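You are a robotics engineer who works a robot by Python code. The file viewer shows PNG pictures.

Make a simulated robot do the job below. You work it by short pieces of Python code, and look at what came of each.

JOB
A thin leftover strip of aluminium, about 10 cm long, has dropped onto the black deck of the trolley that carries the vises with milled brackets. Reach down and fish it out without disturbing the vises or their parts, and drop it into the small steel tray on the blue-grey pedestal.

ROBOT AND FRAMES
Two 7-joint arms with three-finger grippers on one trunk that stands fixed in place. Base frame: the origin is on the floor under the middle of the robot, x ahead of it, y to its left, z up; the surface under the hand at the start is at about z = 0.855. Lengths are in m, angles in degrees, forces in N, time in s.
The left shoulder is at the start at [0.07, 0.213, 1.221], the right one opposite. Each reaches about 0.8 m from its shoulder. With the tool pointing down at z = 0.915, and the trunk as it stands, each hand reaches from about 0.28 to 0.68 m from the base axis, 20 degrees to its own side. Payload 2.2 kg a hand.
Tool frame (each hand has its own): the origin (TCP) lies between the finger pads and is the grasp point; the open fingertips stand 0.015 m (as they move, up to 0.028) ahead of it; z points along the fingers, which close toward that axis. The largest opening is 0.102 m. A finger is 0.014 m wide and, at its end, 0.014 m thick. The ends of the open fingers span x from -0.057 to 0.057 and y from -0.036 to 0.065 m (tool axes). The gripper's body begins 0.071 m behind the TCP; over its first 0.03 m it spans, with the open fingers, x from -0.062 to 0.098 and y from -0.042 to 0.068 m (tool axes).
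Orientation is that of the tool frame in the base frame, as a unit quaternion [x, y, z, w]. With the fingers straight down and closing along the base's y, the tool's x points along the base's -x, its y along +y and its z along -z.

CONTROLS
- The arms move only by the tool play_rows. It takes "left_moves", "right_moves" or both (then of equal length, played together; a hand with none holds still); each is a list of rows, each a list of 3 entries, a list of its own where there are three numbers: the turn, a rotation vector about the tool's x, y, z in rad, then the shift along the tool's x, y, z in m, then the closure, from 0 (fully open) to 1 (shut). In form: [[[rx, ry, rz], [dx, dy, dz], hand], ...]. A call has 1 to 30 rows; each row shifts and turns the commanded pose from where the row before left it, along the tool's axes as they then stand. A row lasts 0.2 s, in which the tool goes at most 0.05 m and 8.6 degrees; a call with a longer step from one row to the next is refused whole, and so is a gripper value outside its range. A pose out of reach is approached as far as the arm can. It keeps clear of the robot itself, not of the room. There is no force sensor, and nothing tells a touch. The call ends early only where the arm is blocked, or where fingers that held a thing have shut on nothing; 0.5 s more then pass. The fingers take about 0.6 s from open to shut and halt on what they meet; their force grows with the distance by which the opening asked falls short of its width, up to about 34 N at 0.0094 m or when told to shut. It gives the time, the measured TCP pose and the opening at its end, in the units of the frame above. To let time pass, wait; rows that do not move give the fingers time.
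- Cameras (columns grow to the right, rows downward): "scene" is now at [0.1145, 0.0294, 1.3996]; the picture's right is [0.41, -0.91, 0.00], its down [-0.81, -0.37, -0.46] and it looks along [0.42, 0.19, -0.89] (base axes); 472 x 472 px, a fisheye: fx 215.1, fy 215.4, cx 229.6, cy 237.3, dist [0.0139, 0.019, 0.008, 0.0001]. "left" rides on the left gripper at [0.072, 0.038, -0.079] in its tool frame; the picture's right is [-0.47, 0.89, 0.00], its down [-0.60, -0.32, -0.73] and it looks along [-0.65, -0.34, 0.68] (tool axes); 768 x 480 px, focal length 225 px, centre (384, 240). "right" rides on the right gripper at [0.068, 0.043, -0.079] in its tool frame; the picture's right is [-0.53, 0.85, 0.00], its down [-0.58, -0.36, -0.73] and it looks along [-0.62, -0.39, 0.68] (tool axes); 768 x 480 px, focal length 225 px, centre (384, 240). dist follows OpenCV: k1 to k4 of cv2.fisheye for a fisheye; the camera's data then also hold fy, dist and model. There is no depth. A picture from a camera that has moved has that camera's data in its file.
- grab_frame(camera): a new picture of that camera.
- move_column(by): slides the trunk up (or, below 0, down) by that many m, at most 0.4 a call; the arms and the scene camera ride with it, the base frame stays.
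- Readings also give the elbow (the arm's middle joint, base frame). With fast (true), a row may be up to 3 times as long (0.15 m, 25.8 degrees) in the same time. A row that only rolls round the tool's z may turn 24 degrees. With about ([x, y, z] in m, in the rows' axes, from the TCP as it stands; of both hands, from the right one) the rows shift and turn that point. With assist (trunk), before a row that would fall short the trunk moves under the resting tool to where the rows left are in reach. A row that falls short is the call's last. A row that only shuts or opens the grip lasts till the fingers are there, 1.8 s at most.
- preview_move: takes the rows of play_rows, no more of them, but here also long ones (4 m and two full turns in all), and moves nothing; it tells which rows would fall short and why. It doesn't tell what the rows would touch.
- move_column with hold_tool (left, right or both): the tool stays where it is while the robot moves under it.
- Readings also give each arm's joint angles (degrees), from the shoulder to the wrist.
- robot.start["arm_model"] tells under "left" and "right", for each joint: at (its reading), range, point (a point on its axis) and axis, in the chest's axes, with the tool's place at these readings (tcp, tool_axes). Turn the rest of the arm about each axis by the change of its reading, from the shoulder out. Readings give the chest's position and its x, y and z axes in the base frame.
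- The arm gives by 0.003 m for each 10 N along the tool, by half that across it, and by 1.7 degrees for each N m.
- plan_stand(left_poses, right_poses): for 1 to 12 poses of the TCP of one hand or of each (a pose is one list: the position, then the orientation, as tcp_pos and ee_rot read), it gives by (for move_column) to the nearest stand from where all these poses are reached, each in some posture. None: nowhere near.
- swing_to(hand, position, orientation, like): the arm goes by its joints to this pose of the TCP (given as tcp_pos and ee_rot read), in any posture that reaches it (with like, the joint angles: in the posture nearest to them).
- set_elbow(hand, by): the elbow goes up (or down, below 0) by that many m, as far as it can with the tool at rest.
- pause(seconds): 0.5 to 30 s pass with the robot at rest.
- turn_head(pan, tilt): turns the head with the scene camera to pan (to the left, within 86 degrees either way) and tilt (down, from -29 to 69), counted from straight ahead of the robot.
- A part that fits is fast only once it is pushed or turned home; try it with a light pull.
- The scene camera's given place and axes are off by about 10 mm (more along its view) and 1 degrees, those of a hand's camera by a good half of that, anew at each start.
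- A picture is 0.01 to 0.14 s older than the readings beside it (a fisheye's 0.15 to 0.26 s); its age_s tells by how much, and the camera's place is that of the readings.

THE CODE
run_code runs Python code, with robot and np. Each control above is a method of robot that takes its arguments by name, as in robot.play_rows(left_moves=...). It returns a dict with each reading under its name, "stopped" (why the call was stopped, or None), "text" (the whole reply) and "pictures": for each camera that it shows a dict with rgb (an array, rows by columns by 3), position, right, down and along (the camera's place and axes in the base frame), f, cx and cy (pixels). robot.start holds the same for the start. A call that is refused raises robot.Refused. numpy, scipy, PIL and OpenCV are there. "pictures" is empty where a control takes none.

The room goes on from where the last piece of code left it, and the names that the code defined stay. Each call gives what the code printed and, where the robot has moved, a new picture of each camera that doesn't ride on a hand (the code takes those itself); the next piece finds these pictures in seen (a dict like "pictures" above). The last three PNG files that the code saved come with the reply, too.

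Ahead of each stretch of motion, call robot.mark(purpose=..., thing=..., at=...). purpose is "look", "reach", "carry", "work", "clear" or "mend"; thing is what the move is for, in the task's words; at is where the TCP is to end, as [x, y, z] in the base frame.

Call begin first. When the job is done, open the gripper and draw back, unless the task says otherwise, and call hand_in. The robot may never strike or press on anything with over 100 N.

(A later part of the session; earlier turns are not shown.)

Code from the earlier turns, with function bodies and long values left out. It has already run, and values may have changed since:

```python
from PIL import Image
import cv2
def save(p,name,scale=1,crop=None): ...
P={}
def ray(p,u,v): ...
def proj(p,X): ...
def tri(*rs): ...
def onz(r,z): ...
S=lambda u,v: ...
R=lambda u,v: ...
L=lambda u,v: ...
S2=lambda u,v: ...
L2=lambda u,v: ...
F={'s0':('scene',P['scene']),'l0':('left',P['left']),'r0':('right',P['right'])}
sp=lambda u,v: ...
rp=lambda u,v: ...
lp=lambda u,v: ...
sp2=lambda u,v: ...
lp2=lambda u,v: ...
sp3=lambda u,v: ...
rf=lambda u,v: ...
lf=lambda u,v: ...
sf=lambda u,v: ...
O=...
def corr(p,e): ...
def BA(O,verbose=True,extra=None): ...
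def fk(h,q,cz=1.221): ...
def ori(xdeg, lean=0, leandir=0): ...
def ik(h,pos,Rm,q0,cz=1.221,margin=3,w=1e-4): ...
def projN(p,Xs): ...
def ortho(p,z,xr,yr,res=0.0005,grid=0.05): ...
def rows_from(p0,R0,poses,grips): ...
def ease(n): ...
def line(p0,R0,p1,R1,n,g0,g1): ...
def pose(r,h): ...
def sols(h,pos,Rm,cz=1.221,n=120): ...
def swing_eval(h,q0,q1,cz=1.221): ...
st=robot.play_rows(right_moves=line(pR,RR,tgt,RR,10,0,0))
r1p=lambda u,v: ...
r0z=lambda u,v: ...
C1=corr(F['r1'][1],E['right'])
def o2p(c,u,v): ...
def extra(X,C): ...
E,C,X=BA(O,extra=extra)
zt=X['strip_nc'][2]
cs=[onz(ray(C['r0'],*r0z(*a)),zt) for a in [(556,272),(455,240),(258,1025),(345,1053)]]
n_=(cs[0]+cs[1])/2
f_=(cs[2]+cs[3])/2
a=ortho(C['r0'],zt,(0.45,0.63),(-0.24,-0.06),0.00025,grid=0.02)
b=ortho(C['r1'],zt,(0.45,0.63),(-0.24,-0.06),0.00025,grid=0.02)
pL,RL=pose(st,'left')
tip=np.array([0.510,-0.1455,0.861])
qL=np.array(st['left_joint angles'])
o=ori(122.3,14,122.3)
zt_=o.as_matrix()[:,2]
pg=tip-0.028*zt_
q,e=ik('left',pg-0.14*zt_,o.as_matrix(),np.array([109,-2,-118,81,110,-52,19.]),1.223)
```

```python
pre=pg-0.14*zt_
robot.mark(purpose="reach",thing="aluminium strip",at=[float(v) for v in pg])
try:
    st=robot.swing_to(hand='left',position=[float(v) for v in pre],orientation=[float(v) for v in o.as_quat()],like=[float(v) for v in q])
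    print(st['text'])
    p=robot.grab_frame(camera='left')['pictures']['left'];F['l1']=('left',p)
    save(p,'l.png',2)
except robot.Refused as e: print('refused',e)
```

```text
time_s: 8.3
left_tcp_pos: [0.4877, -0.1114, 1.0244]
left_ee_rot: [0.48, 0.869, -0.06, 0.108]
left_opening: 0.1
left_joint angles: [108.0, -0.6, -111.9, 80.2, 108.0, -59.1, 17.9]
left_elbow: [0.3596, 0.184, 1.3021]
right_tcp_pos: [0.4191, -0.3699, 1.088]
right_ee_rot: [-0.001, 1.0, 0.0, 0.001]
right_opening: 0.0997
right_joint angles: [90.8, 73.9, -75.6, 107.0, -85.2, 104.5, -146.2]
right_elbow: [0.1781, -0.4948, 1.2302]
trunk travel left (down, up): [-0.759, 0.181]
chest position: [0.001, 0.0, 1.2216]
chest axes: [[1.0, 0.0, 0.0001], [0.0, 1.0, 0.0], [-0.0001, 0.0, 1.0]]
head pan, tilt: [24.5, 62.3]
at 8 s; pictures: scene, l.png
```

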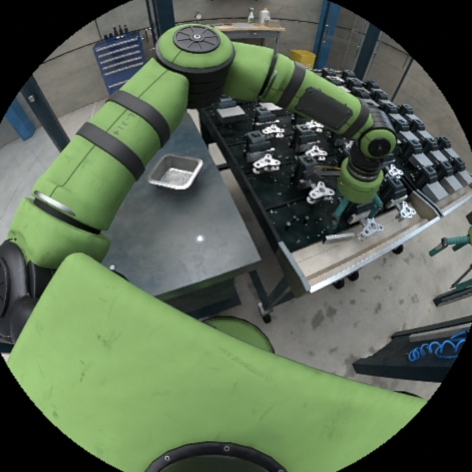

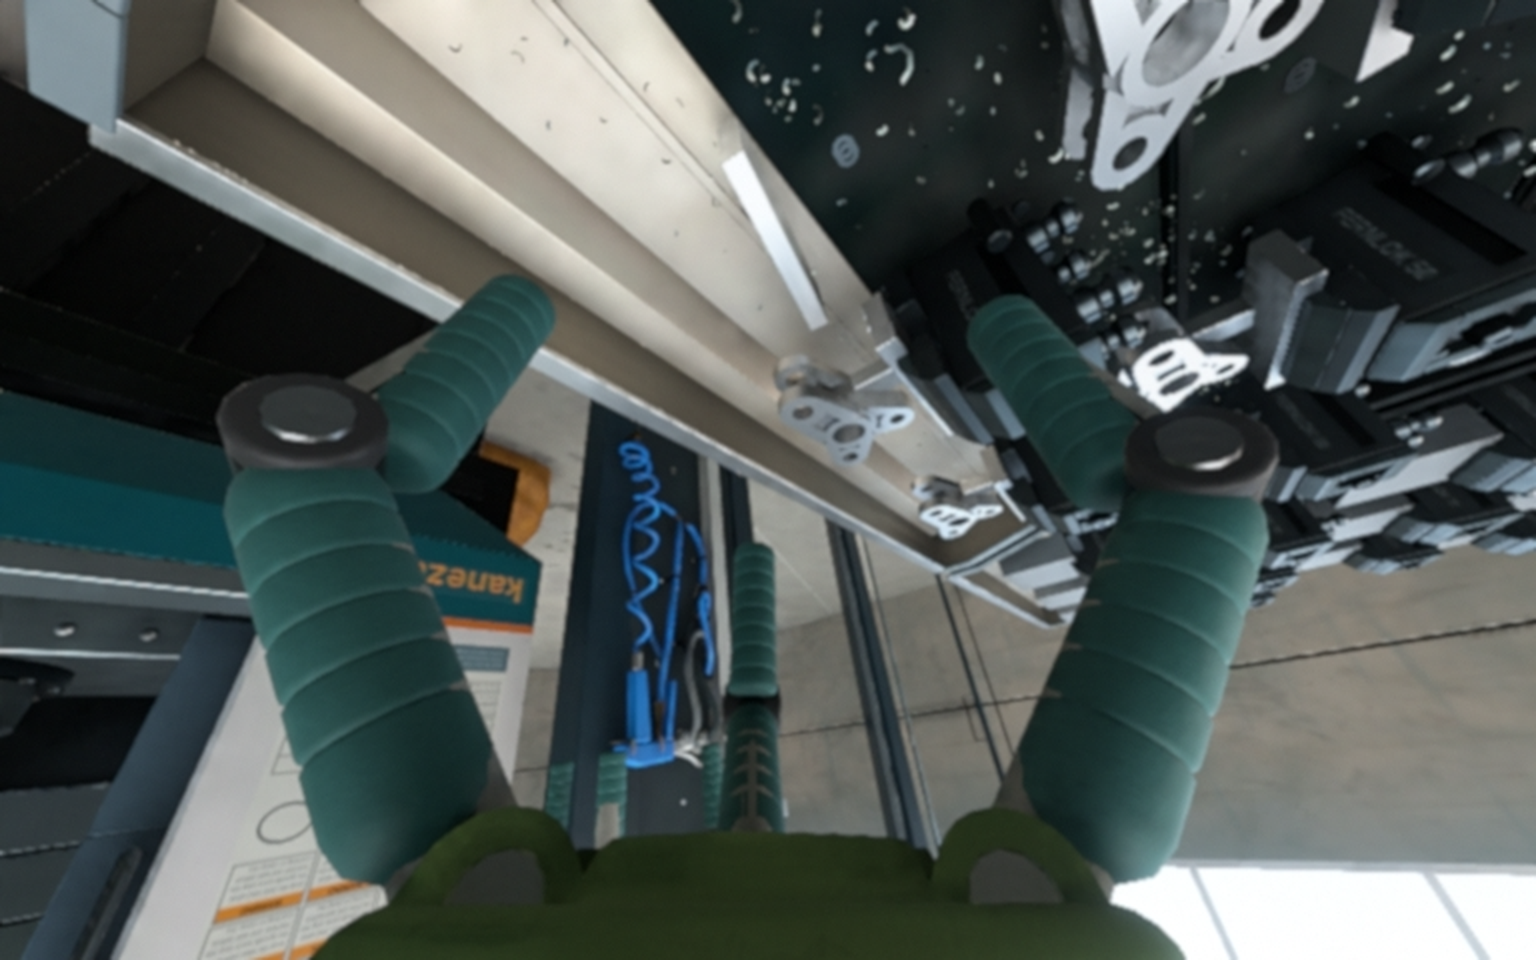

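```python
Cl=corr(F['l1'][1],E['left'])
im=Image.fromarray(Cl['rgb']).crop((330,0,590,250)).resize((1300,1250),Image.LANCZOS);im=np.array(im)
for n,x in X.items():
    u,v=proj(Cl,x);u=(u+.5-330)*5;v=(v+.5)*5
    if 0<u<1300 and 0<v<1250: cv2.circle(im,(int(u),int(v)),3,(255,0,0),-1);cv2.putText(im,n,(int(u)+8,int(v)+4),0,.45,(255,255,0),1)
Image.fromarray(im).save('l.png')
p=robot.grab_frame(camera='scene')['pictures']['scene'];F['s1']=('scene',p)
save(p,'s.png',8,crop=(280,140,420,270))
```

```text
at 8 s; pictures: l.png, s.png
```

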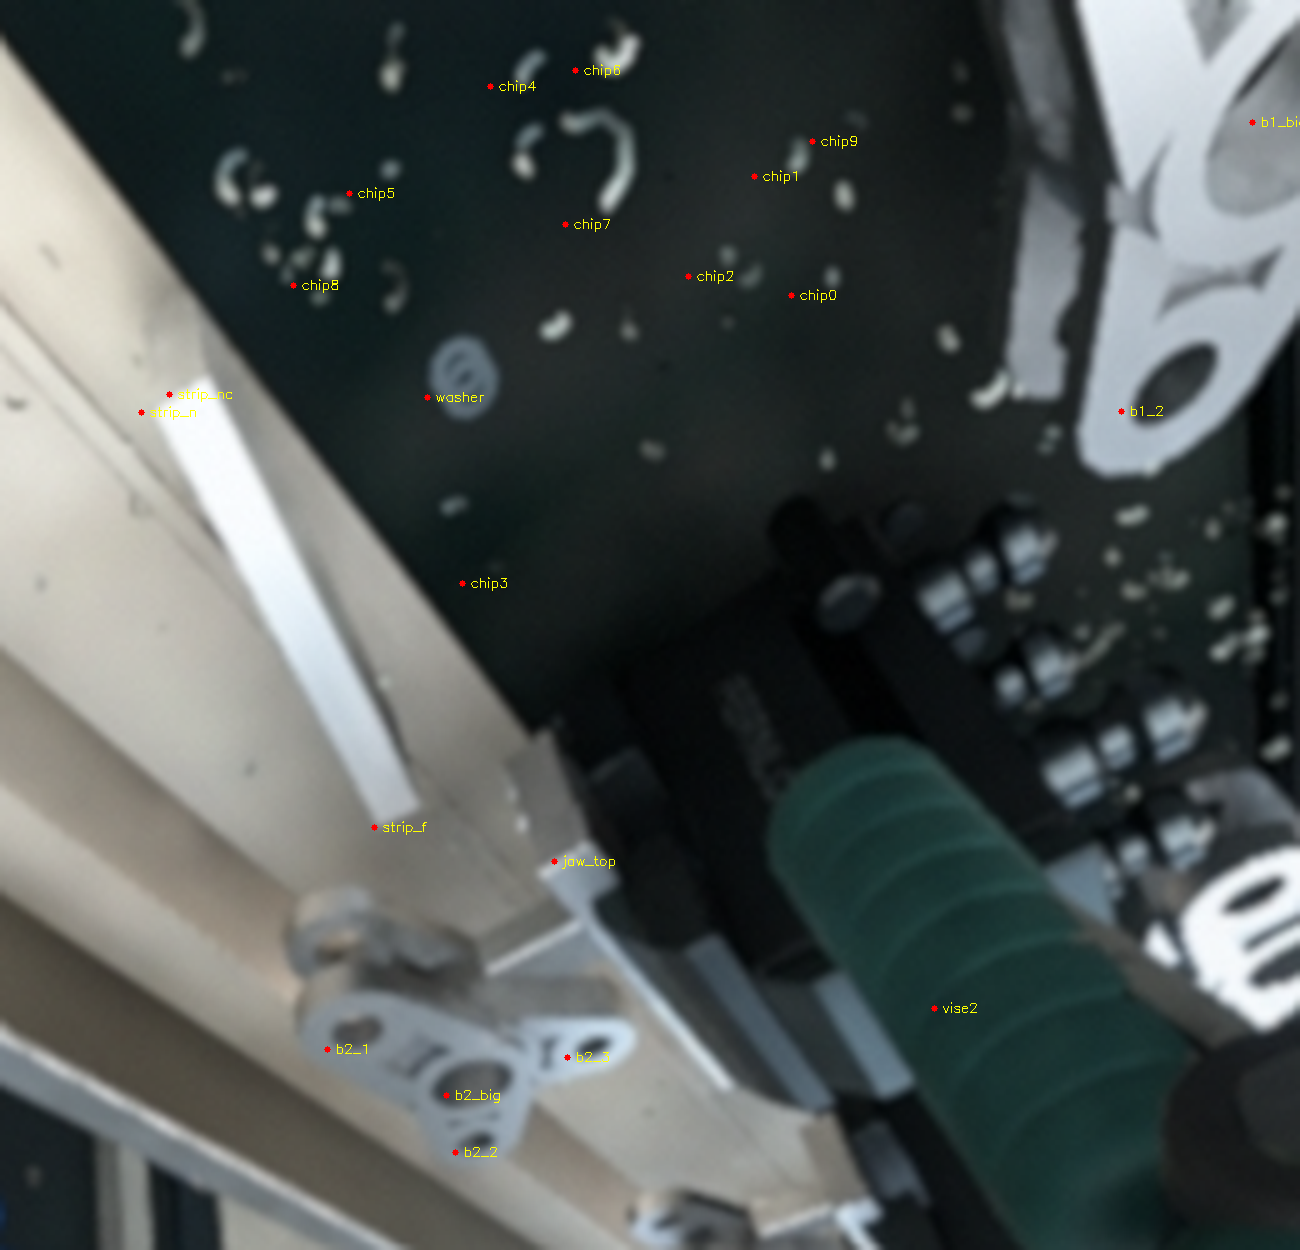

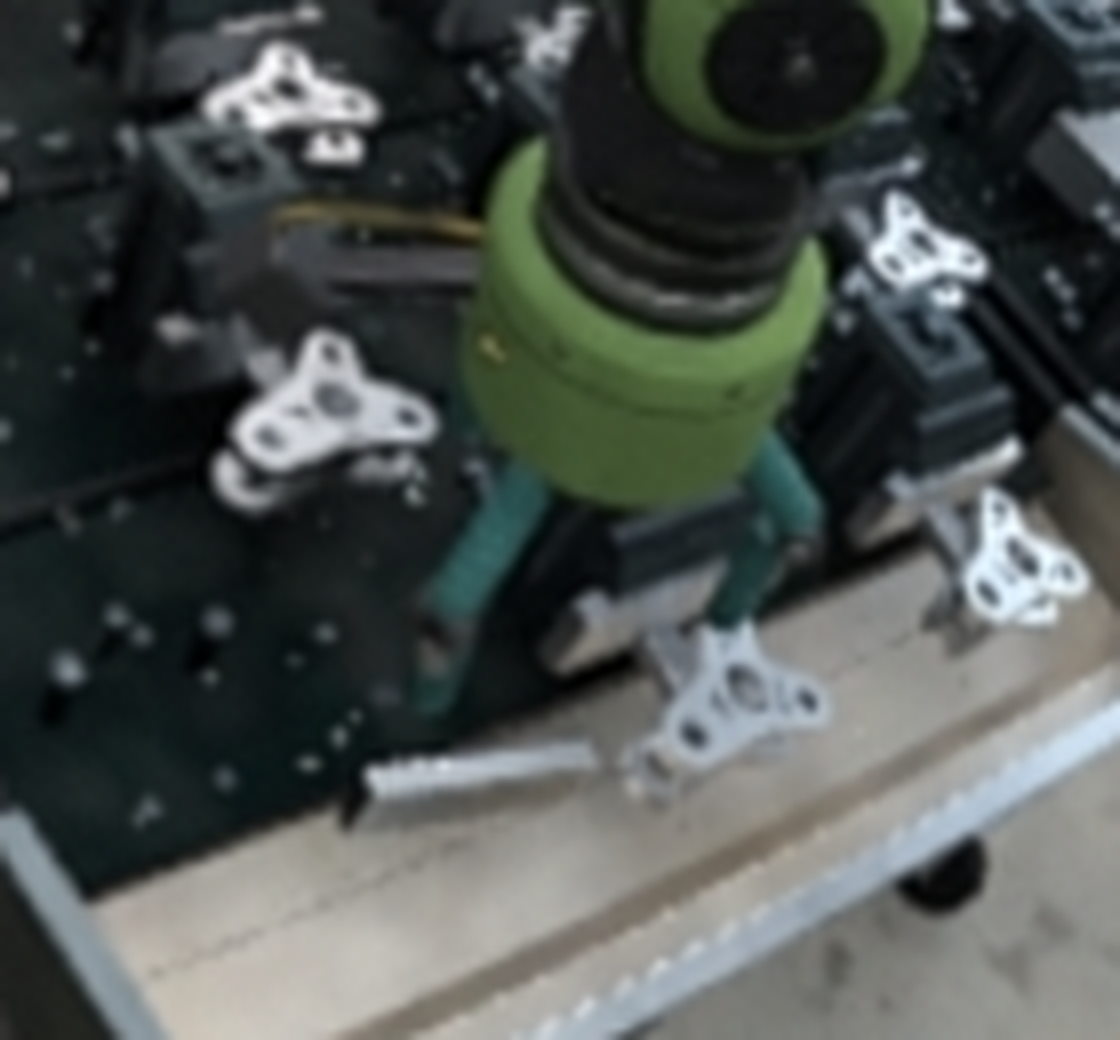

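```python
l1p=lambda u,v:(330+u/5-.5,v/5-.5)
for n,uv in {'washer':(463,377),'chip4':(529,67),'chip6':(617,53),'chip7':(606,207),'chip5':(390,170),'chip8':(331,264),'chip1':(799,157),'chip2':(729,255),'chip0':(832,276),'chip9':(856,120),'chip3':(496,567),'b1_2':(1175,384),'b2_1':(357,1031),'b2_big':(472,1084),'b2_3':(593,1047),'b2_2':(478,1142),'strip_n':(183,390),'strip_nc':(208,376),'strip_f':(400,815),'jaw_top':(588,843)}.items(): O[n]['l1']=l1p(*uv)
O['strip_nc2']={'r0':r0z(455,240),'l1':l1p(158,403)}
O['strip_fc']={'r0':r0z(345,1053),'l1':l1p(419,803)}
O['strip_fc2']={'r0':r0z(258,1025),'l1':l1p(381,826)}
O['hose']={'s0':sf(1020,888),'r0':rf(318,318),'r1':rf(493,249),'l1':rf(639,437)}
E,C,X=BA(O,extra=extra)
```

```text
scene [0.0118 0.0023 0.011 ] [ 0.8227 -0.2611 -0.3821]
left [0.0041 0.0056 0.0074] [ 0.1738  0.127  -0.0246]
right [-0.0065  0.0006 -0.0002] [-0.7523 -1.1776  0.5066]
strip_n [ 0.4947 -0.1154  0.8726] sd [0.0022 0.0021 0.0042] {'s0': 0.2, 'r0': 0.4, 'l1': 0.2}
strip_f [ 0.5482 -0.201   0.8746] sd [0.0024 0.0026 0.0039] {'s0': 0.2, 'r0': 0.4, 'l0': 0.5, 'l1': 0.1}
b1_big [ 0.6193 -0.0577  0.9232] sd [0.0031 0.0019 0.0037] {'s0': 0.4, 'r0': 0.1, 'l0': 0.1}
b1_1 [ 0.5866 -0.0368  0.923 ] sd [0.0029 0.0018 0.0037] {'s0': 0.7, 'r0': 0.2, 'l0': 0.1}
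b1_2 [ 0.6294 -0.0881  0.9209] sd [0.0024 0.0017 0.0031] {'s0': 0.6, 'r0': 0.4, 'l0': 0.3, 'r1': 0.1, 'l1': 0.2}
b1_3 [ 0.6521 -0.0532  0.9165] sd [0.0026 0.0016 0.0032] {'s0': 0.2, 'r0': 0.5, 'l0': 0.1, 'r1': 0.4}
b2_big [ 0.5651 -0.241   0.9246] sd [0.0021 0.0017 0.003 ] {'s0': 0.2, 'r0': 0.1, 'r1': 0.1, 'l1': 0.1}
b2_2 [ 0.5755 -0.2723  0.9211] sd [0.0024 0.003  0.0036] {'s0': 0.1, 'r0': 0.2, 'l0': 0.5, 'l1': 0.1}
b2_3 [ 0.5967 -0.2362  0.918 ] sd [0.0021 0.0017 0.0031] {'s0': 0.2, 'r0': 0.1, 'l0': 0.1, 'r1': 0.0, 'l1': 0.1}
b2_1 [ 0.5328 -0.2199  0.9244] sd [0.0021 0.0017 0.003 ] {'s0': 0.3, 'l0': 0.7, 'r1': 0.1, 'l1': 0.3}
pinA [ 0.5257 -0.0416  0.8862] sd [0.0025 0.0017 0.0037] {'s0': 0.2, 'r0': 0.1, 'l0': 0.1}
pinB [ 0.5148 -0.006   0.8812] sd [0.0025 0.0016 0.0037] {'s0': 0.0, 'r0': 0.0, 'l0': 0.0}
pinC [0.4794 0.0046 0.8864] sd [0.0023 0.0015 0.0037] {'s0': 0.3, 'r0': 0.2, 'l0': 0.2}
vise2 [ 0.6377 -0.1725  0.9583] sd [0.0059 0.0057 0.0065] {'s0': 0.8, 'r0': 0.3, 'l0': 1.3}
corner [ 0.3058 -0.1023  0.9084] sd [0.002  0.0046 0.0054] {'s0': 0.3, 'l0': 0.2}
b3_big [0.6607 0.1341 0.9231] sd [0.006  0.0032 0.0063] {'s0': 0.1, 'r0': 0.0}
b3_1 [0.6313 0.1584 0.9195] sd [0.0048 0.0032 0.0056] {'s0': 0.2, 'r0': 0.1}
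b3_2 [0.6713 0.106  0.9208] sd [0.0071 0.0031 0.0073] {'s0': 0.1, 'r0': 0.0}
b3_3 [0.7    0.1446 0.9088] sd [0.0073 0.0037 0.0071] {'s0': 0.7, 'r0': 0.1}
tray_nl [0.4849 0.5184 0.8391] sd [0.0062 0.0087 0.0167] {'s0': 0.2, 'l0': 0.1}
tray_fl [0.6173 0.524  0.8537] sd [0.0158 0.0129 0.0238] {'s0': 1.3, 'l0': 0.4}
tray_fr [0.6214 0.3686 0.8679] sd [0.0105 0.004  0.0146] {'s0': 0.6, 'l0': 0.3}
tray_nr [0.4976 0.3587 0.8518] sd [0.0056 0.0032 0.0127] {'s0': 0.6, 'l0': 0.2}
tray_bfl [0.5902 0.4985 0.8106] sd [0.0114 0.0092 0.0202] {'s0': 0.5, 'l0': 0.2}
ped_corner [0.3841 0.0402 0.7974] sd [0.0021 0.0021 0.0047] {'s0': 0.3, 'l0': 0.2}
washer [ 0.5469 -0.1179  0.8572] sd [0.0022 0.0016 0.003 ] {'r0': 0.1, 'r1': 0.1, 'l1': 0.2}
chip0 [ 0.6094 -0.0998  0.8566] sd [0.0023 0.0017 0.003 ] {'r0': 0.2, 'r1': 0.2, 'l1': 0.0}
chip1 [ 0.5948 -0.0845  0.8569] sd [0.0023 0.0017 0.003 ] {'r0': 0.1, 'r1': 0.3, 'l1': 0.3}
chip2 [ 0.5895 -0.0981  0.8562] sd [0.0022 0.0017 0.003 ] {'r0': 0.1, 'r1': 0.1, 'l1': 0.0}
chip3 [ 0.5624 -0.1524  0.8565] sd [0.0022 0.0017 0.003 ] {'r0': 0.3, 'r1': 0.2, 'l1': 0.1}
chip4 [ 0.5476 -0.0772  0.8564] sd [0.0023 0.0016 0.003 ] {'r0': 0.6, 'r1': 0.1, 'l1': 0.3}
chip5 [ 0.5283 -0.0903  0.8564] sd [0.0022 0.0016 0.003 ] {'r0': 0.1, 'r1': 0.1, 'l1': 0.1}
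chip6 [ 0.5601 -0.0745  0.8572] sd [0.0023 0.0016 0.003 ] {'r0': 0.5, 'r1': 0.2, 'l1': 0.2}
chip7 [ 0.5648 -0.0925  0.8572] sd [0.0022 0.0016 0.003 ] {'r0': 0.3, 'r1': 0.3, 'l1': 0.2}
chip8 [ 0.5206 -0.1029  0.8562] sd [0.0022 0.0016 0.0029] {'r0': 0.2, 'r1': 0.1, 'l1': 0.1}
chip9 [ 0.6026 -0.0798  0.8563] sd [0.0023 0.0017 0.003 ] {'r0': 0.2, 'r1': 0.1, 'l1': 0.0}
strip_nc [ 0.499  -0.1135  0.8718] sd [0.0022 0.0016 0.0029] {'r0': 1.1, 'r1': 0.2, 'l1': 0.2}
jaw_top [ 0.5691 -0.166   0.9245] sd [0.0022 0.0016 0.003 ] {'r0': 0.2, 'r1': 0.1, 'l1': 0.1}
strip_nc2 [ 0.4916 -0.1227  0.8613] sd [0.0023 0.0039 0.0088] {'r0': 0.4, 'l1': 0.2}
strip_fc [ 0.5538 -0.2009  0.8709] sd [0.0041 0.0071 0.0094] {'r0': 0.5, 'l1': 0.4}
strip_fc2 [ 0.5454 -0.2076  0.8708] sd [0.0032 0.006  0.0079] {'r0': 0.1, 'l1': 0.1}
hose [ 0.3402 -0.7964  0.5027] sd [0.0029 0.0048 0.0062] {'s0': 0.9, 'r0': 0.1, 'r1': 0.5, 'l1': 0.7}
at 8 s; pictures: none, as the robot has not moved
```

```python
ctr=(X['strip_n']+X['strip_f'])/2
hd=122.2;u_=np.array([np.cos(np.radians(hd)),np.sin(np.radians(hd)),0]);v_=np.array([u_[1],-u_[0],0])
tip=ctr+0.010*u_-0.004*v_;tip[2]=0.861
og=ori(hd,10,hd);zg=og.as_matrix()[:,2];pg=tip-0.028*zg
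pL,RL=pose(st,'left')
pv=robot.preview_move(left_moves=line(pL,RL,pg,og,10,0,0.53))['text'];print(pg,pv)
if 'every row' in pv:
    robot.mark(purpose="reach",thing="aluminium strip",at=[float(v) for v in pg])
    pm=pg-0.035*zg
    rows=line(pL,RL,pm,og,7,0,0.53)
    for r_,g in zip(rows,[.15,.3,.43,.53,.53,.53,.53]): r_[2]=g
    st=robot.play_rows(left_moves=rows);print(st['text'],pm)
    p=robot.grab_frame(camera='left')['pictures']['left'];F['l2']=('left',p);save(p,'l.png',2)
    p=robot.grab_frame(camera='right')['pictures']['right'];F['r2']=('right',p);save(p,'r.png',4,crop=(508,0,768,220))
    p=robot.grab_frame(camera='scene')['pictures']['scene'];F['s2']=('scene',p);save(p,'s.png',8,crop=(280,140,420,270))
```

```text
[ 0.5102 -0.1478  0.8886] every row is in reach
time_s: 10.3
left_tcp_pos: [0.5045, -0.1425, 0.9229]
left_ee_rot: [0.482, 0.872, -0.042, 0.075]
left_opening: 0.0462
left_joint angles: [93.2, -13.2, -116.6, 57.9, 106.4, -59.3, 9.9]
left_elbow: [0.3584, 0.119, 1.2257]
right_tcp_pos: [0.4191, -0.37, 1.088]
right_ee_rot: [-0.001, 1.0, 0.0, 0.001]
right_opening: 0.0997
right_joint angles: [90.7, 73.9, -75.6, 107.0, -85.3, 104.4, -146.2]
right_elbow: [0.1781, -0.4948, 1.2302]
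left joints allow a turn about the tool's z of: [180.0, -170.0]
trunk travel left (down, up): [-0.759, 0.181]
chest position: [-0.0004, 0.0001, 1.2209]
chest axes: [[1.0, 0.0, 0.0], [0.0, 1.0, 0.0], [0.0, 0.0, 1.0]]
head pan, tilt: [24.5, 62.3] [ 0.5069 -0.1426  0.923 ]
at 10 s; pictures: scene, l.png, r.png, s.png
```

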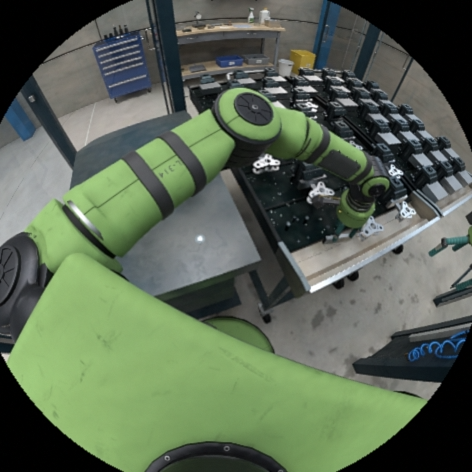

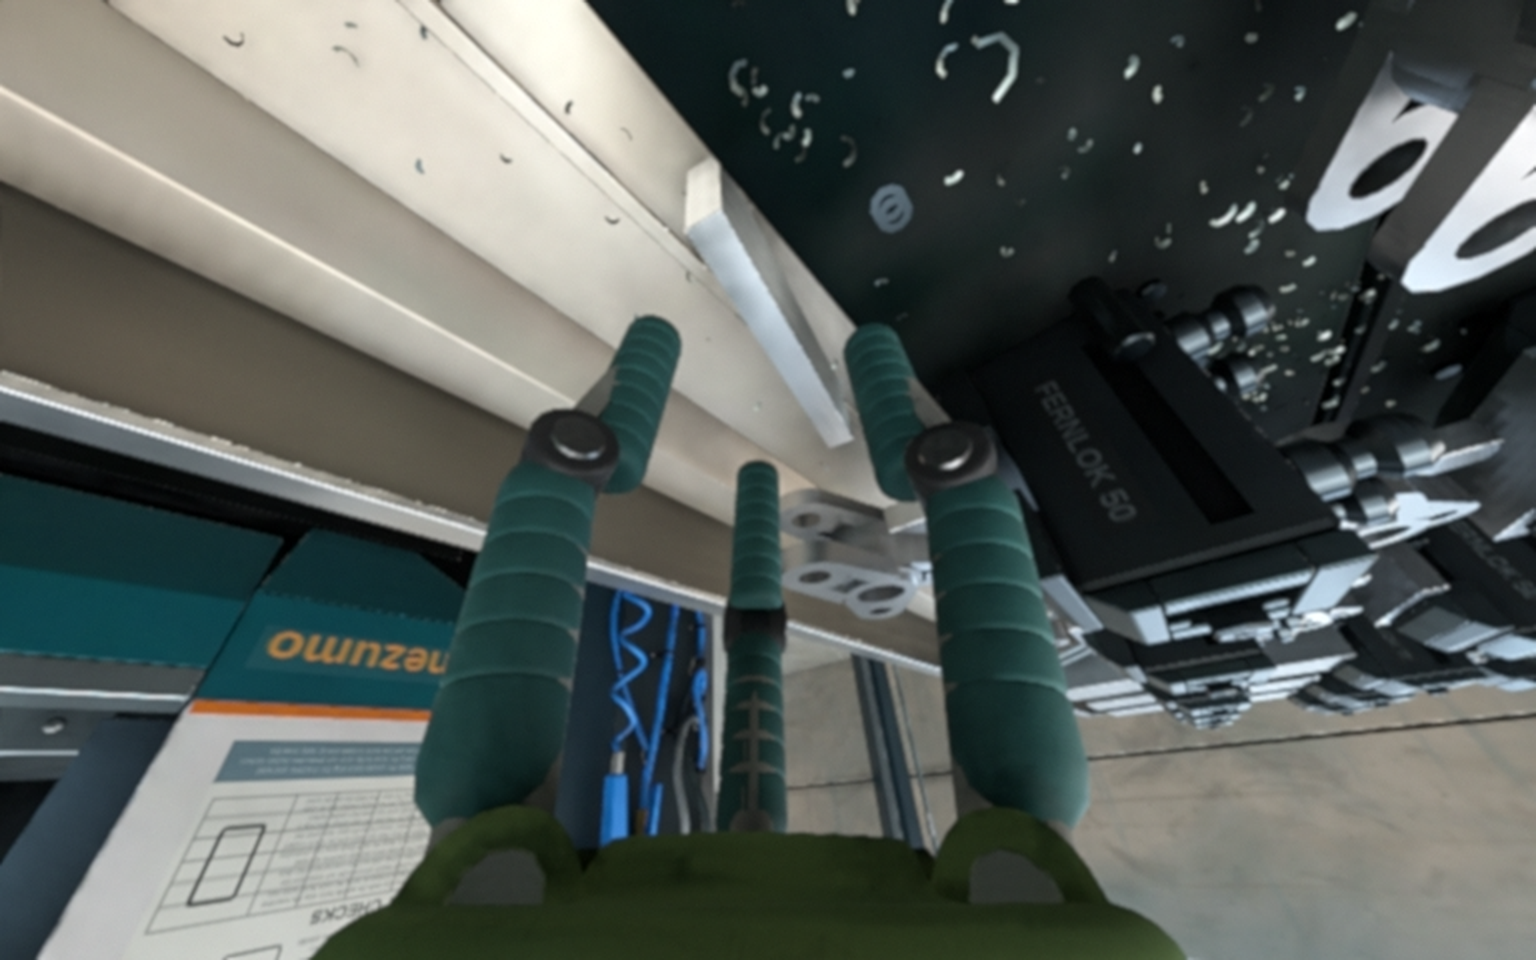

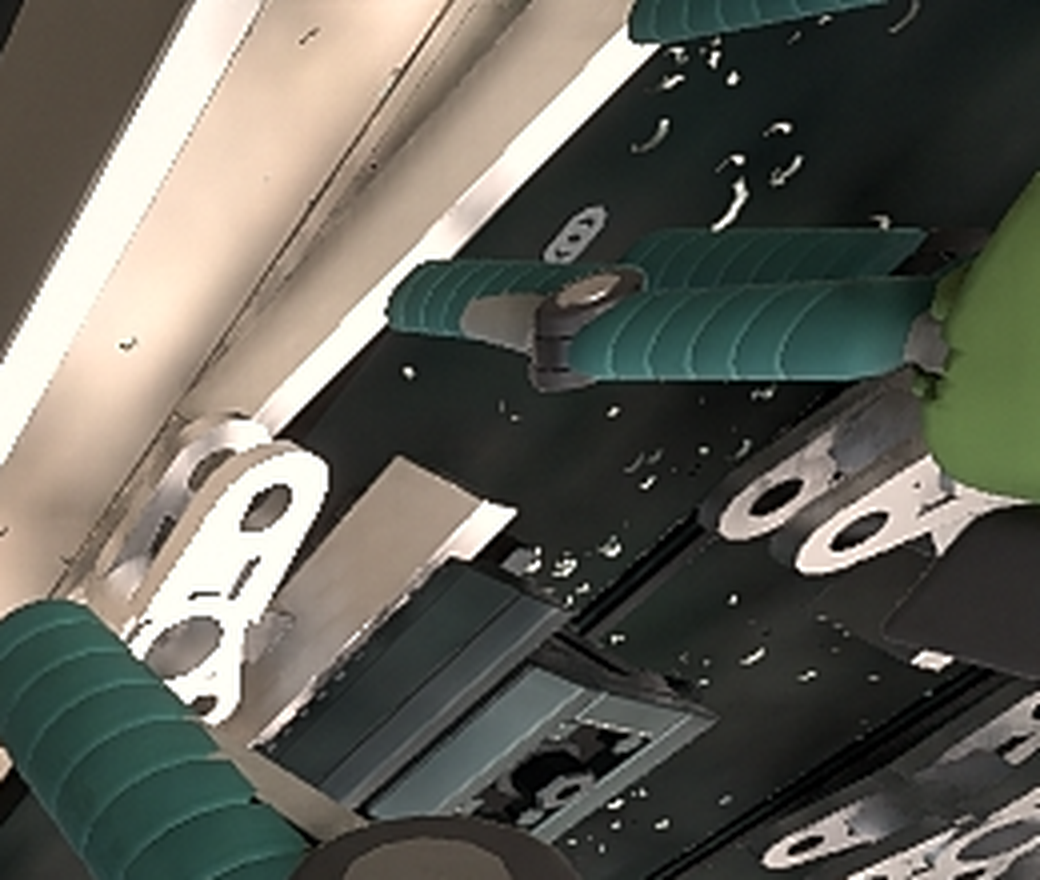

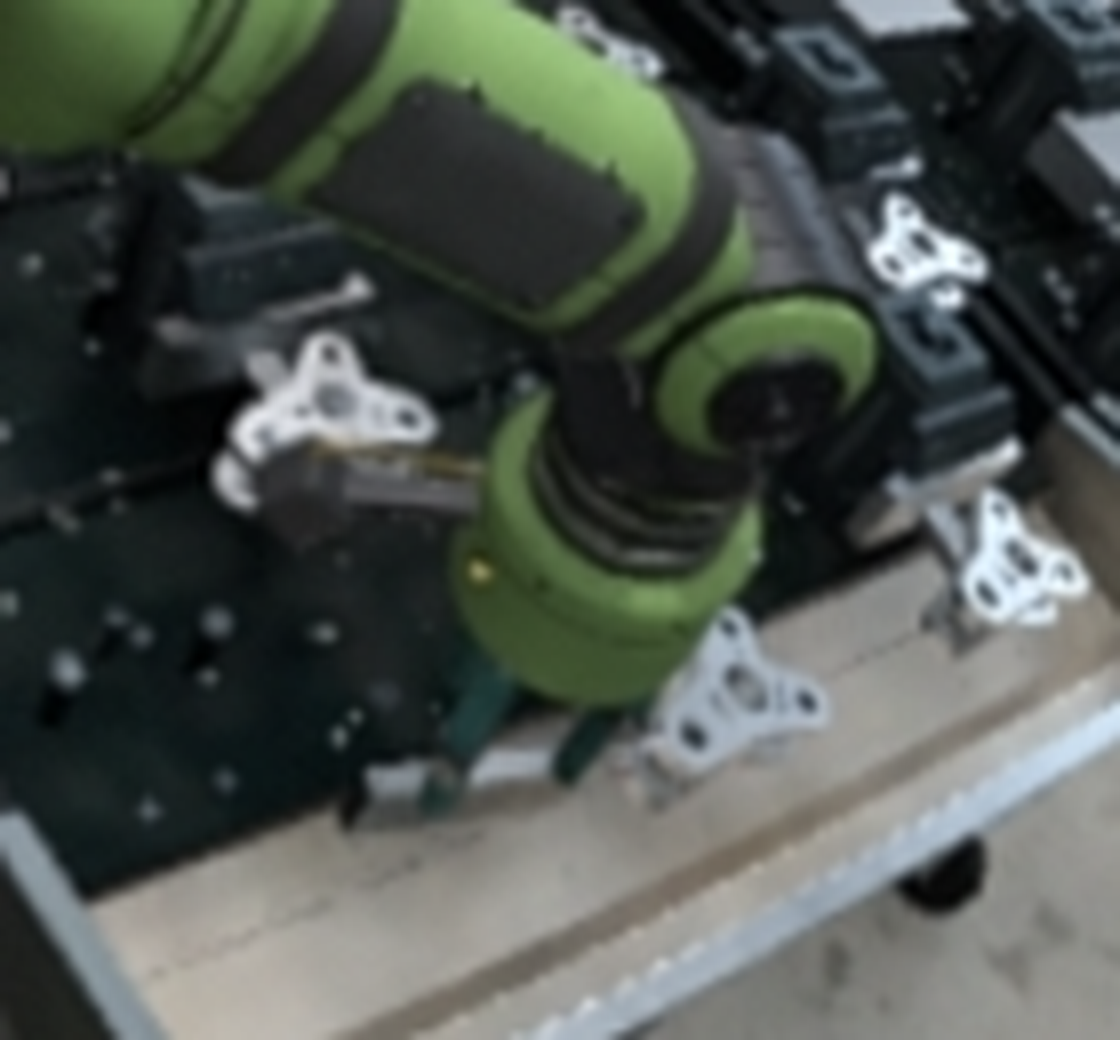

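```python
def overlay(c,crop,sc,name,pts):
    im=np.array(Image.fromarray(c['rgb']).crop(crop).resize(((crop[2]-crop[0])*sc,(crop[3]-crop[1])*sc),Image.LANCZOS))
    for n,x in pts.items():
        if (np.array(x)-c['position'])@c['along']<0.01: continue
        u,v=proj(c,x);u=(u+.5-crop[0])*sc;v=(v+.5-crop[1])*sc
        if 0<u<im.shape[1] and 0<v<im.shape[0]:
            cv2.circle(im,(int(u),int(v)),2 if n[0]=='_' else 3,(255,0,0),-1)
            if n[0]!='_': cv2.putText(im,n,(int(u)+8,int(v)+4),0,.45,(255,255,0),1)
    Image.fromarray(im).save(name)
def fingers(r,h='left',zs=(0.024,)):
    p,Rr=pose(r,h);rho=r[h+'_opening']/2+0.007;d={}
    for a in (90,-30,210):
        c=rho*np.array([np.cos(np.radians(a)),np.sin(np.radians(a)),0])
        for z in zs:
            for b in range(0,360,20): d['_%d_%d_%f'%(a,b,z)]=p+Rr.apply(c+[.007*np.cos(np.radians(b)),.007*np.sin(np.radians(b)),z])
    return d
overlay(corr(F['l2'][1],E['left']),(280,0,600,320),4,'l.png',{**X,**fingers(st)})
overlay(corr(F['r2'][1],E['right']),(508,0,768,220),4,'r.png',{**X,**fingers(st)})
```

```text
at 10 s; pictures: l.png, r.png
```

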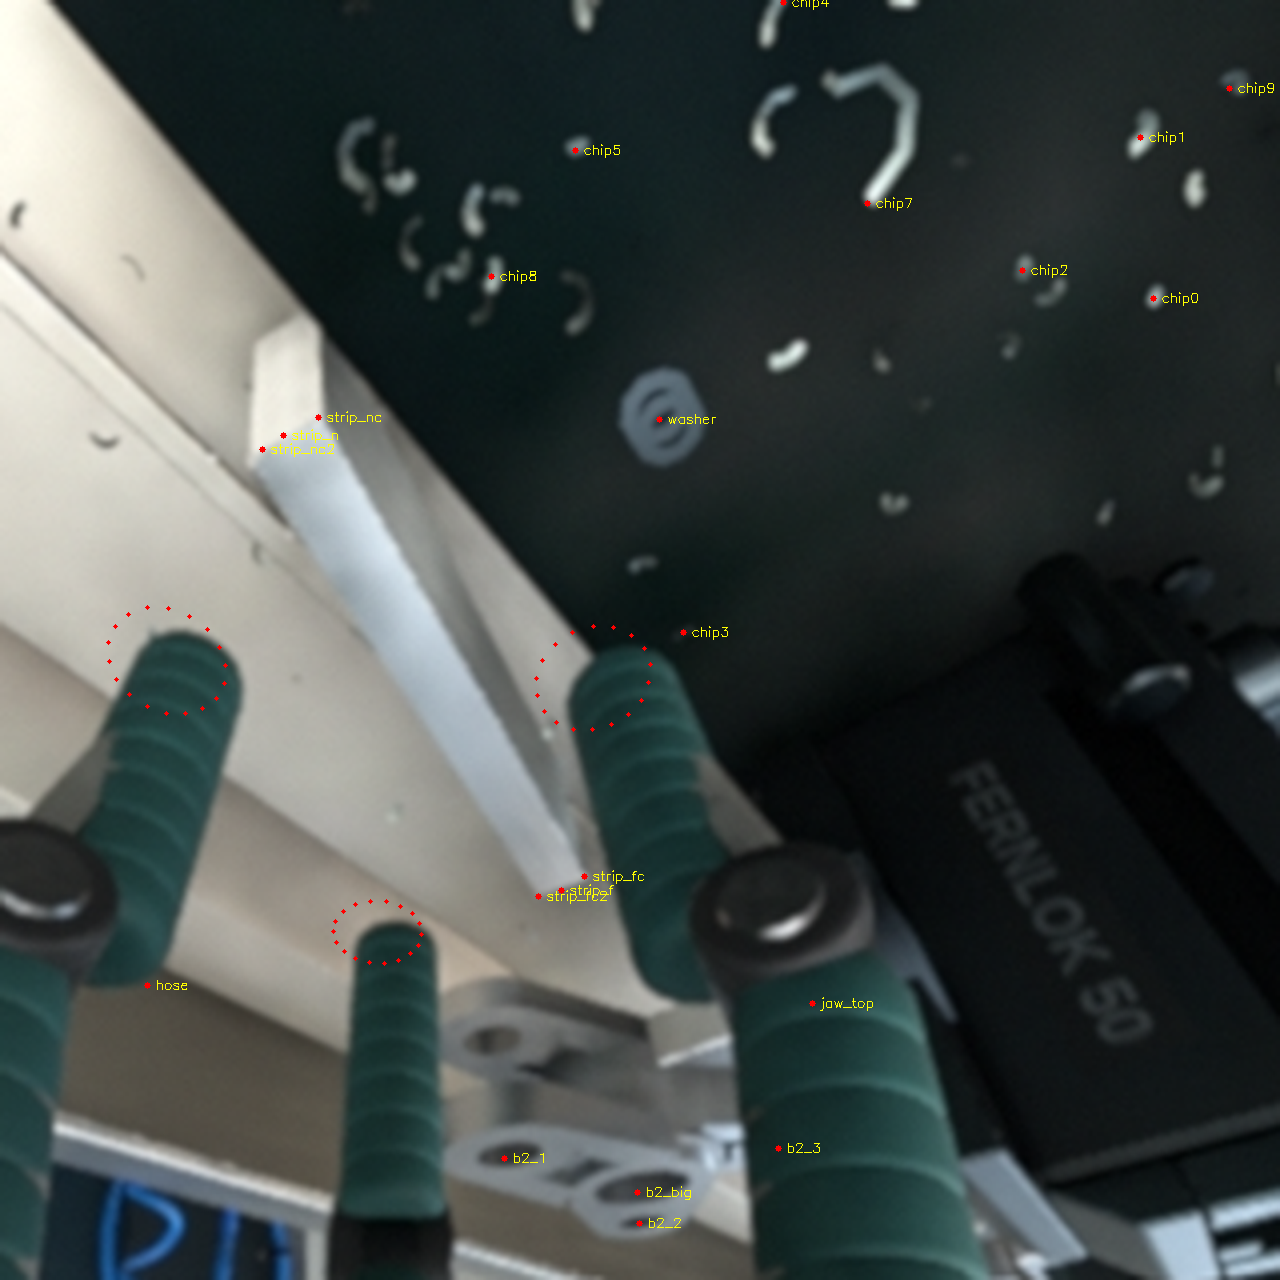

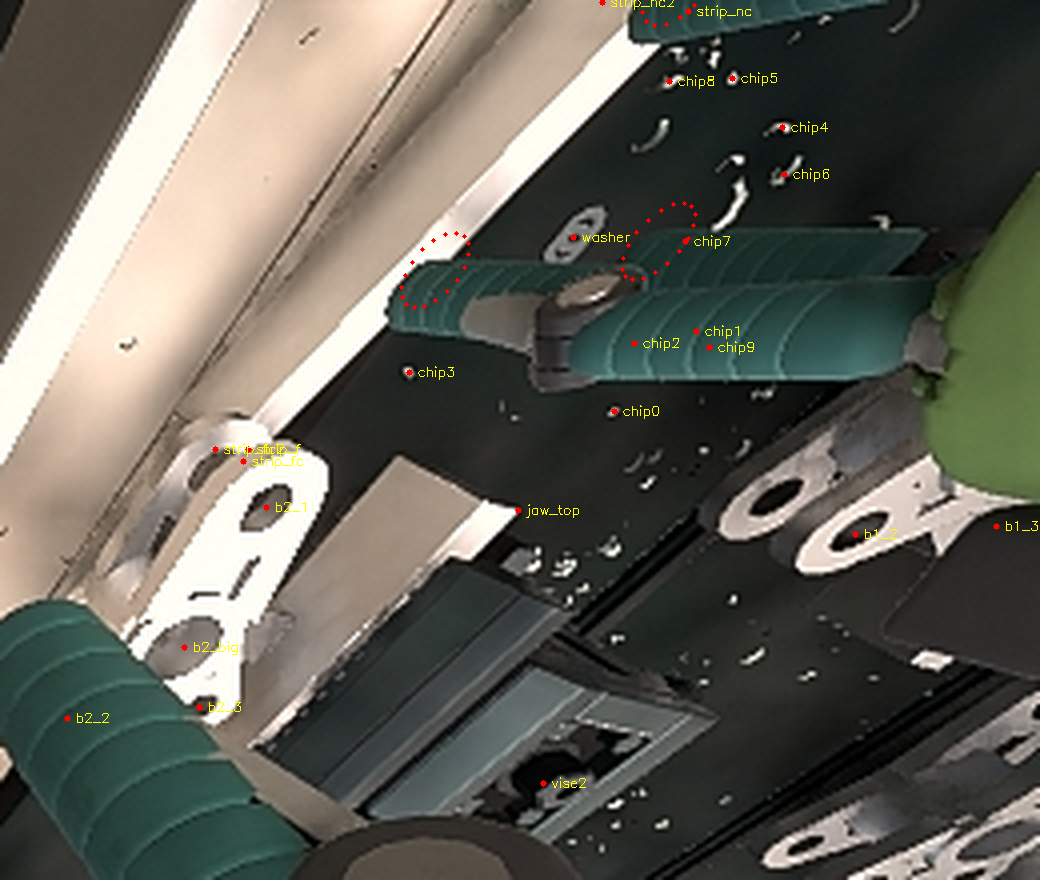

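```python
l2p=lambda u,v:(280+u/4-.5,v/4-.5)
r2p=lambda u,v:(508+u/4-.5,v/4-.5)
for n,uv in {'washer':(662,416),'chip7':(871,199),'chip5':(577,146),'chip8':(493,274),'chip1':(1143,135),'chip2':(1024,267),'chip0':(1155,296),'chip9':(1235,82),'chip3':(682,633),'b2_1':(510,1156),'b2_big':(642,1190),'b2_2':(643,1223),'strip_n':(287,440),'strip_nc':(324,415),'strip_f':(563,885),'strip_nc2':(251,465),'strip_fc':(587,876),'strip_fc2':(540,894)}.items(): O[n]['l2']=l2p(*uv)
pT,RT=pose(st,'left');rho=st['left_opening']/2+0.007
FT={a:pT+RT.apply([rho*np.cos(np.radians(a)),rho*np.sin(np.radians(a)),0.024]) for a in (90,-30,210)}
def extra2(X,C):
    r=[extra(X,C)]
    for a,uv in {-30:(184,686),90:(624,700),210:(396,954)}.items(): r.append((proj(C['l2'],FT[a])-l2p(*uv))/1.0)
    for a,uv in {210:(425,297),90:(660,265)}.items(): r.append((proj(C['r2'],FT[a])-r2p(*uv))/np.array([2.5,1.0]))
    return np.concatenate(r)
E,C,X=BA(O,extra=extra2,verbose=False)
print(E)
for n in X:
    if n.startswith(('strip','chip','tray','b2_1','jaw')): print(n,X[n])
overlay(C['l2'],(280,0,600,320),4,'l.png',{**X,**fingers(st)})
overlay(C['r2'],(508,0,768,220),4,'r.png',{**X,**fingers(st)})
zt=np.mean([X[n][2] for n in X if n.startswith('strip')])
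cs=[onz(ray(C['l2'],*l2p(*a)),zt) for a in [(324,415),(251,465),(540,894),(587,876)]]
n_=(cs[0]+cs[1])/2;f_=(cs[2]+cs[3])/2;print(n_,f_,(n_+f_)/2,np.degrees(np.arctan2(*(n_-f_)[[1,0]])),np.linalg.norm(cs[0]-cs[1]),np.linalg.norm(n_-f_))
print('bottom corner',tri(ray(C['l2'],*l2p(256,343)),(cs[1],np.array([0,0,1.]))))
```

```text
{'scene': array([ 0.0126,  0.0024,  0.0124,  0.0105, -0.0086, -0.0047]), 'left': array([ 0.0002,  0.0031,  0.0084,  0.0065,  0.0062, -0.0007]), 'right': array([-0.0076, -0.002 ,  0.0007, -0.0072, -0.0187,  0.0082])}
strip_n [ 0.4918 -0.1142  0.8712]
strip_f [ 0.5461 -0.2008  0.8695]
b2_1 [ 0.5306 -0.2186  0.9208]
tray_nl [0.4795 0.5151 0.8419]
tray_fl [0.6111 0.5216 0.855 ]
tray_fr [0.6162 0.3676 0.8678]
tray_nr [0.4928 0.3573 0.8532]
tray_bfl [0.5844 0.4966 0.8119]
chip0 [ 0.6063 -0.0983  0.8537]
chip1 [ 0.5916 -0.0831  0.8541]
chip2 [ 0.5863 -0.0966  0.8533]
chip3 [ 0.5591 -0.1511  0.8537]
chip4 [ 0.5444 -0.0759  0.8539]
chip5 [ 0.5251 -0.089   0.8538]
chip6 [ 0.5569 -0.0732  0.8546]
chip7 [ 0.5617 -0.0911  0.8544]
chip8 [ 0.5175 -0.1016  0.8537]
chip9 [ 0.5995 -0.0782  0.8535]
strip_nc [ 0.4962 -0.1122  0.8693]
jaw_top [ 0.5664 -0.1648  0.9213]
strip_nc2 [ 0.4874 -0.117   0.8721]
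strip_fc [ 0.551  -0.1992  0.8682]
strip_fc2 [ 0.543  -0.2072  0.8664]
[ 0.4918 -0.1153  0.8694] [ 0.5461 -0.2006  0.8694] [ 0.5189 -0.1579  0.8694] 122.48980954844849 0.011063606239677112 0.10104613406360878
bottom corner (array([ 0.4872, -0.1185,  0.8339]), [0.0001, 0.0001])
at 10 s; pictures: l.png, r.png
```

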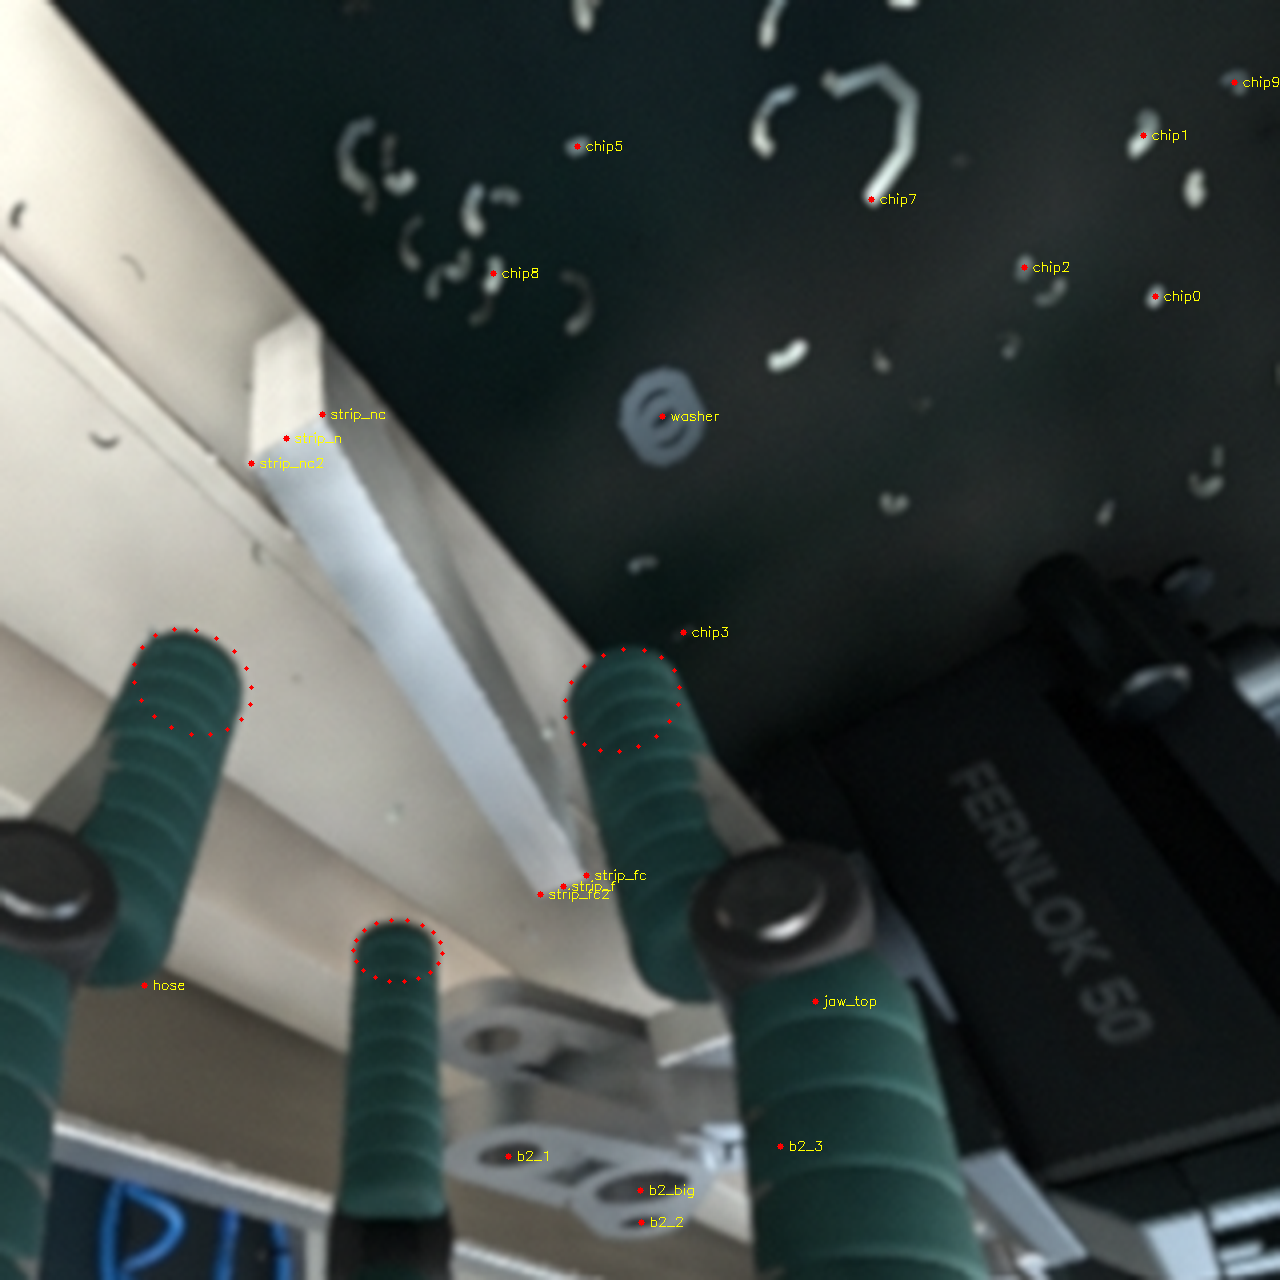

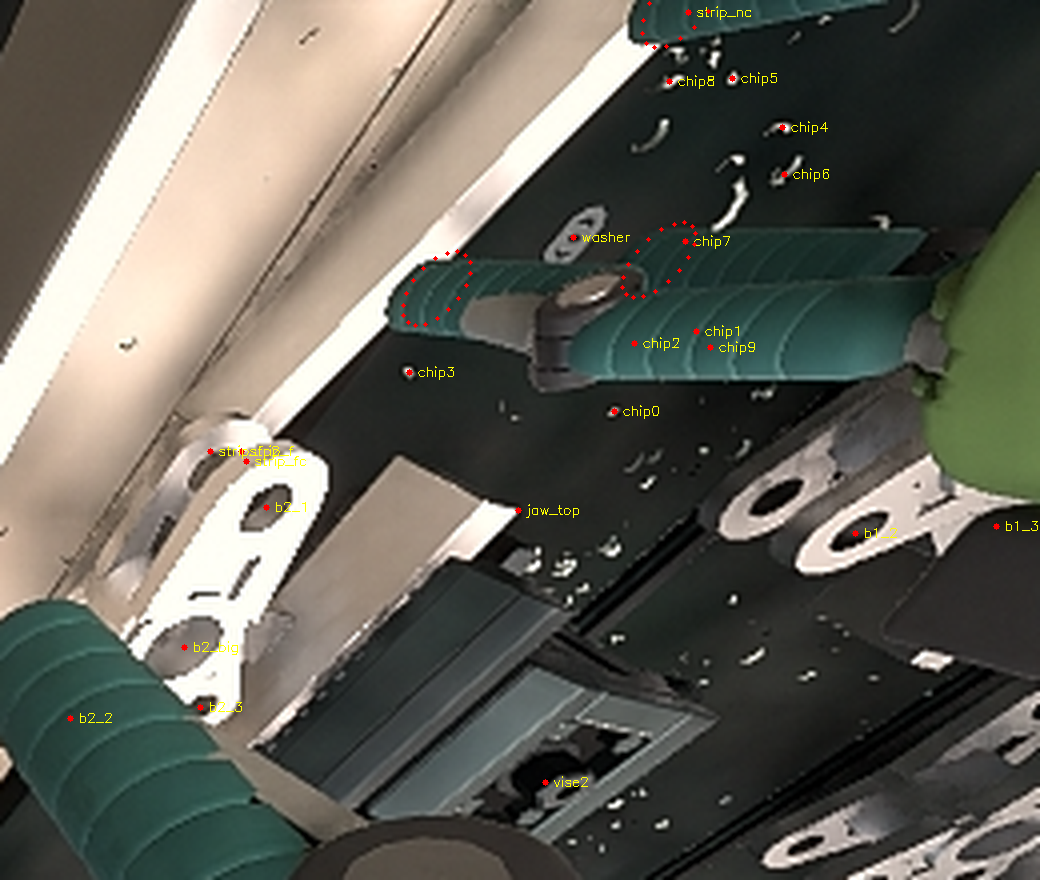

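```python
ctr=(n_+f_)/2;hd=122.4
tip=ctr+0.009*u_-0.004*v_;tip[2]=0.8595
og=ori(hd,10,hd);zg=og.as_matrix()[:,2];pg=tip-0.028*zg
pL,RL=pose(st,'left')
rows=line(pL,RL,pg,og,4,0.53,0.56)+[[[0,0,0],[0,0,0],1.0]]
pv=robot.preview_move(left_moves=rows)['text'];print(pg,pv)
if 'every row' in pv:
    robot.mark(purpose="reach",thing="aluminium strip",at=[float(v) for v in pg])
    st=robot.play_rows(left_moves=rows);print(st['text'])
    p=robot.grab_frame(camera='left')['pictures']['left'];P['l3']=p;save(p,'l.png',2)
    p=robot.grab_frame(camera='right')['pictures']['right'];save(p,'r.png',4,crop=(508,0,768,220))
```

```text
[ 0.5082 -0.1484  0.8871] every row is in reach
time_s: 12.2
left_tcp_pos: [0.5093, -0.1495, 0.8861]
left_ee_rot: [0.477, 0.875, -0.039, 0.077]
left_opening: 0.016
left_joint angles: [87.3, -16.4, -117.8, 50.4, 104.2, -58.1, 7.7]
left_elbow: [0.3506, 0.1032, 1.1949]
right_tcp_pos: [0.4192, -0.37, 1.0879]
right_ee_rot: [-0.001, 1.0, 0.0, 0.001]
right_opening: 0.0997
right_joint angles: [90.7, 73.9, -75.6, 107.0, -85.3, 104.4, -146.2]
right_elbow: [0.1781, -0.4948, 1.2302]
left joints allow a turn about the tool's z of: [180.0, -170.0]
trunk travel left (down, up): [-0.759, 0.181]
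chest position: [-0.0003, 0.0001, 1.2209]
chest axes: [[1.0, 0.0, 0.0], [0.0, 1.0, 0.0], [0.0, 0.0, 1.0]]
head pan, tilt: [24.5, 62.3]
at 12 s; pictures: scene, l.png, r.png
```

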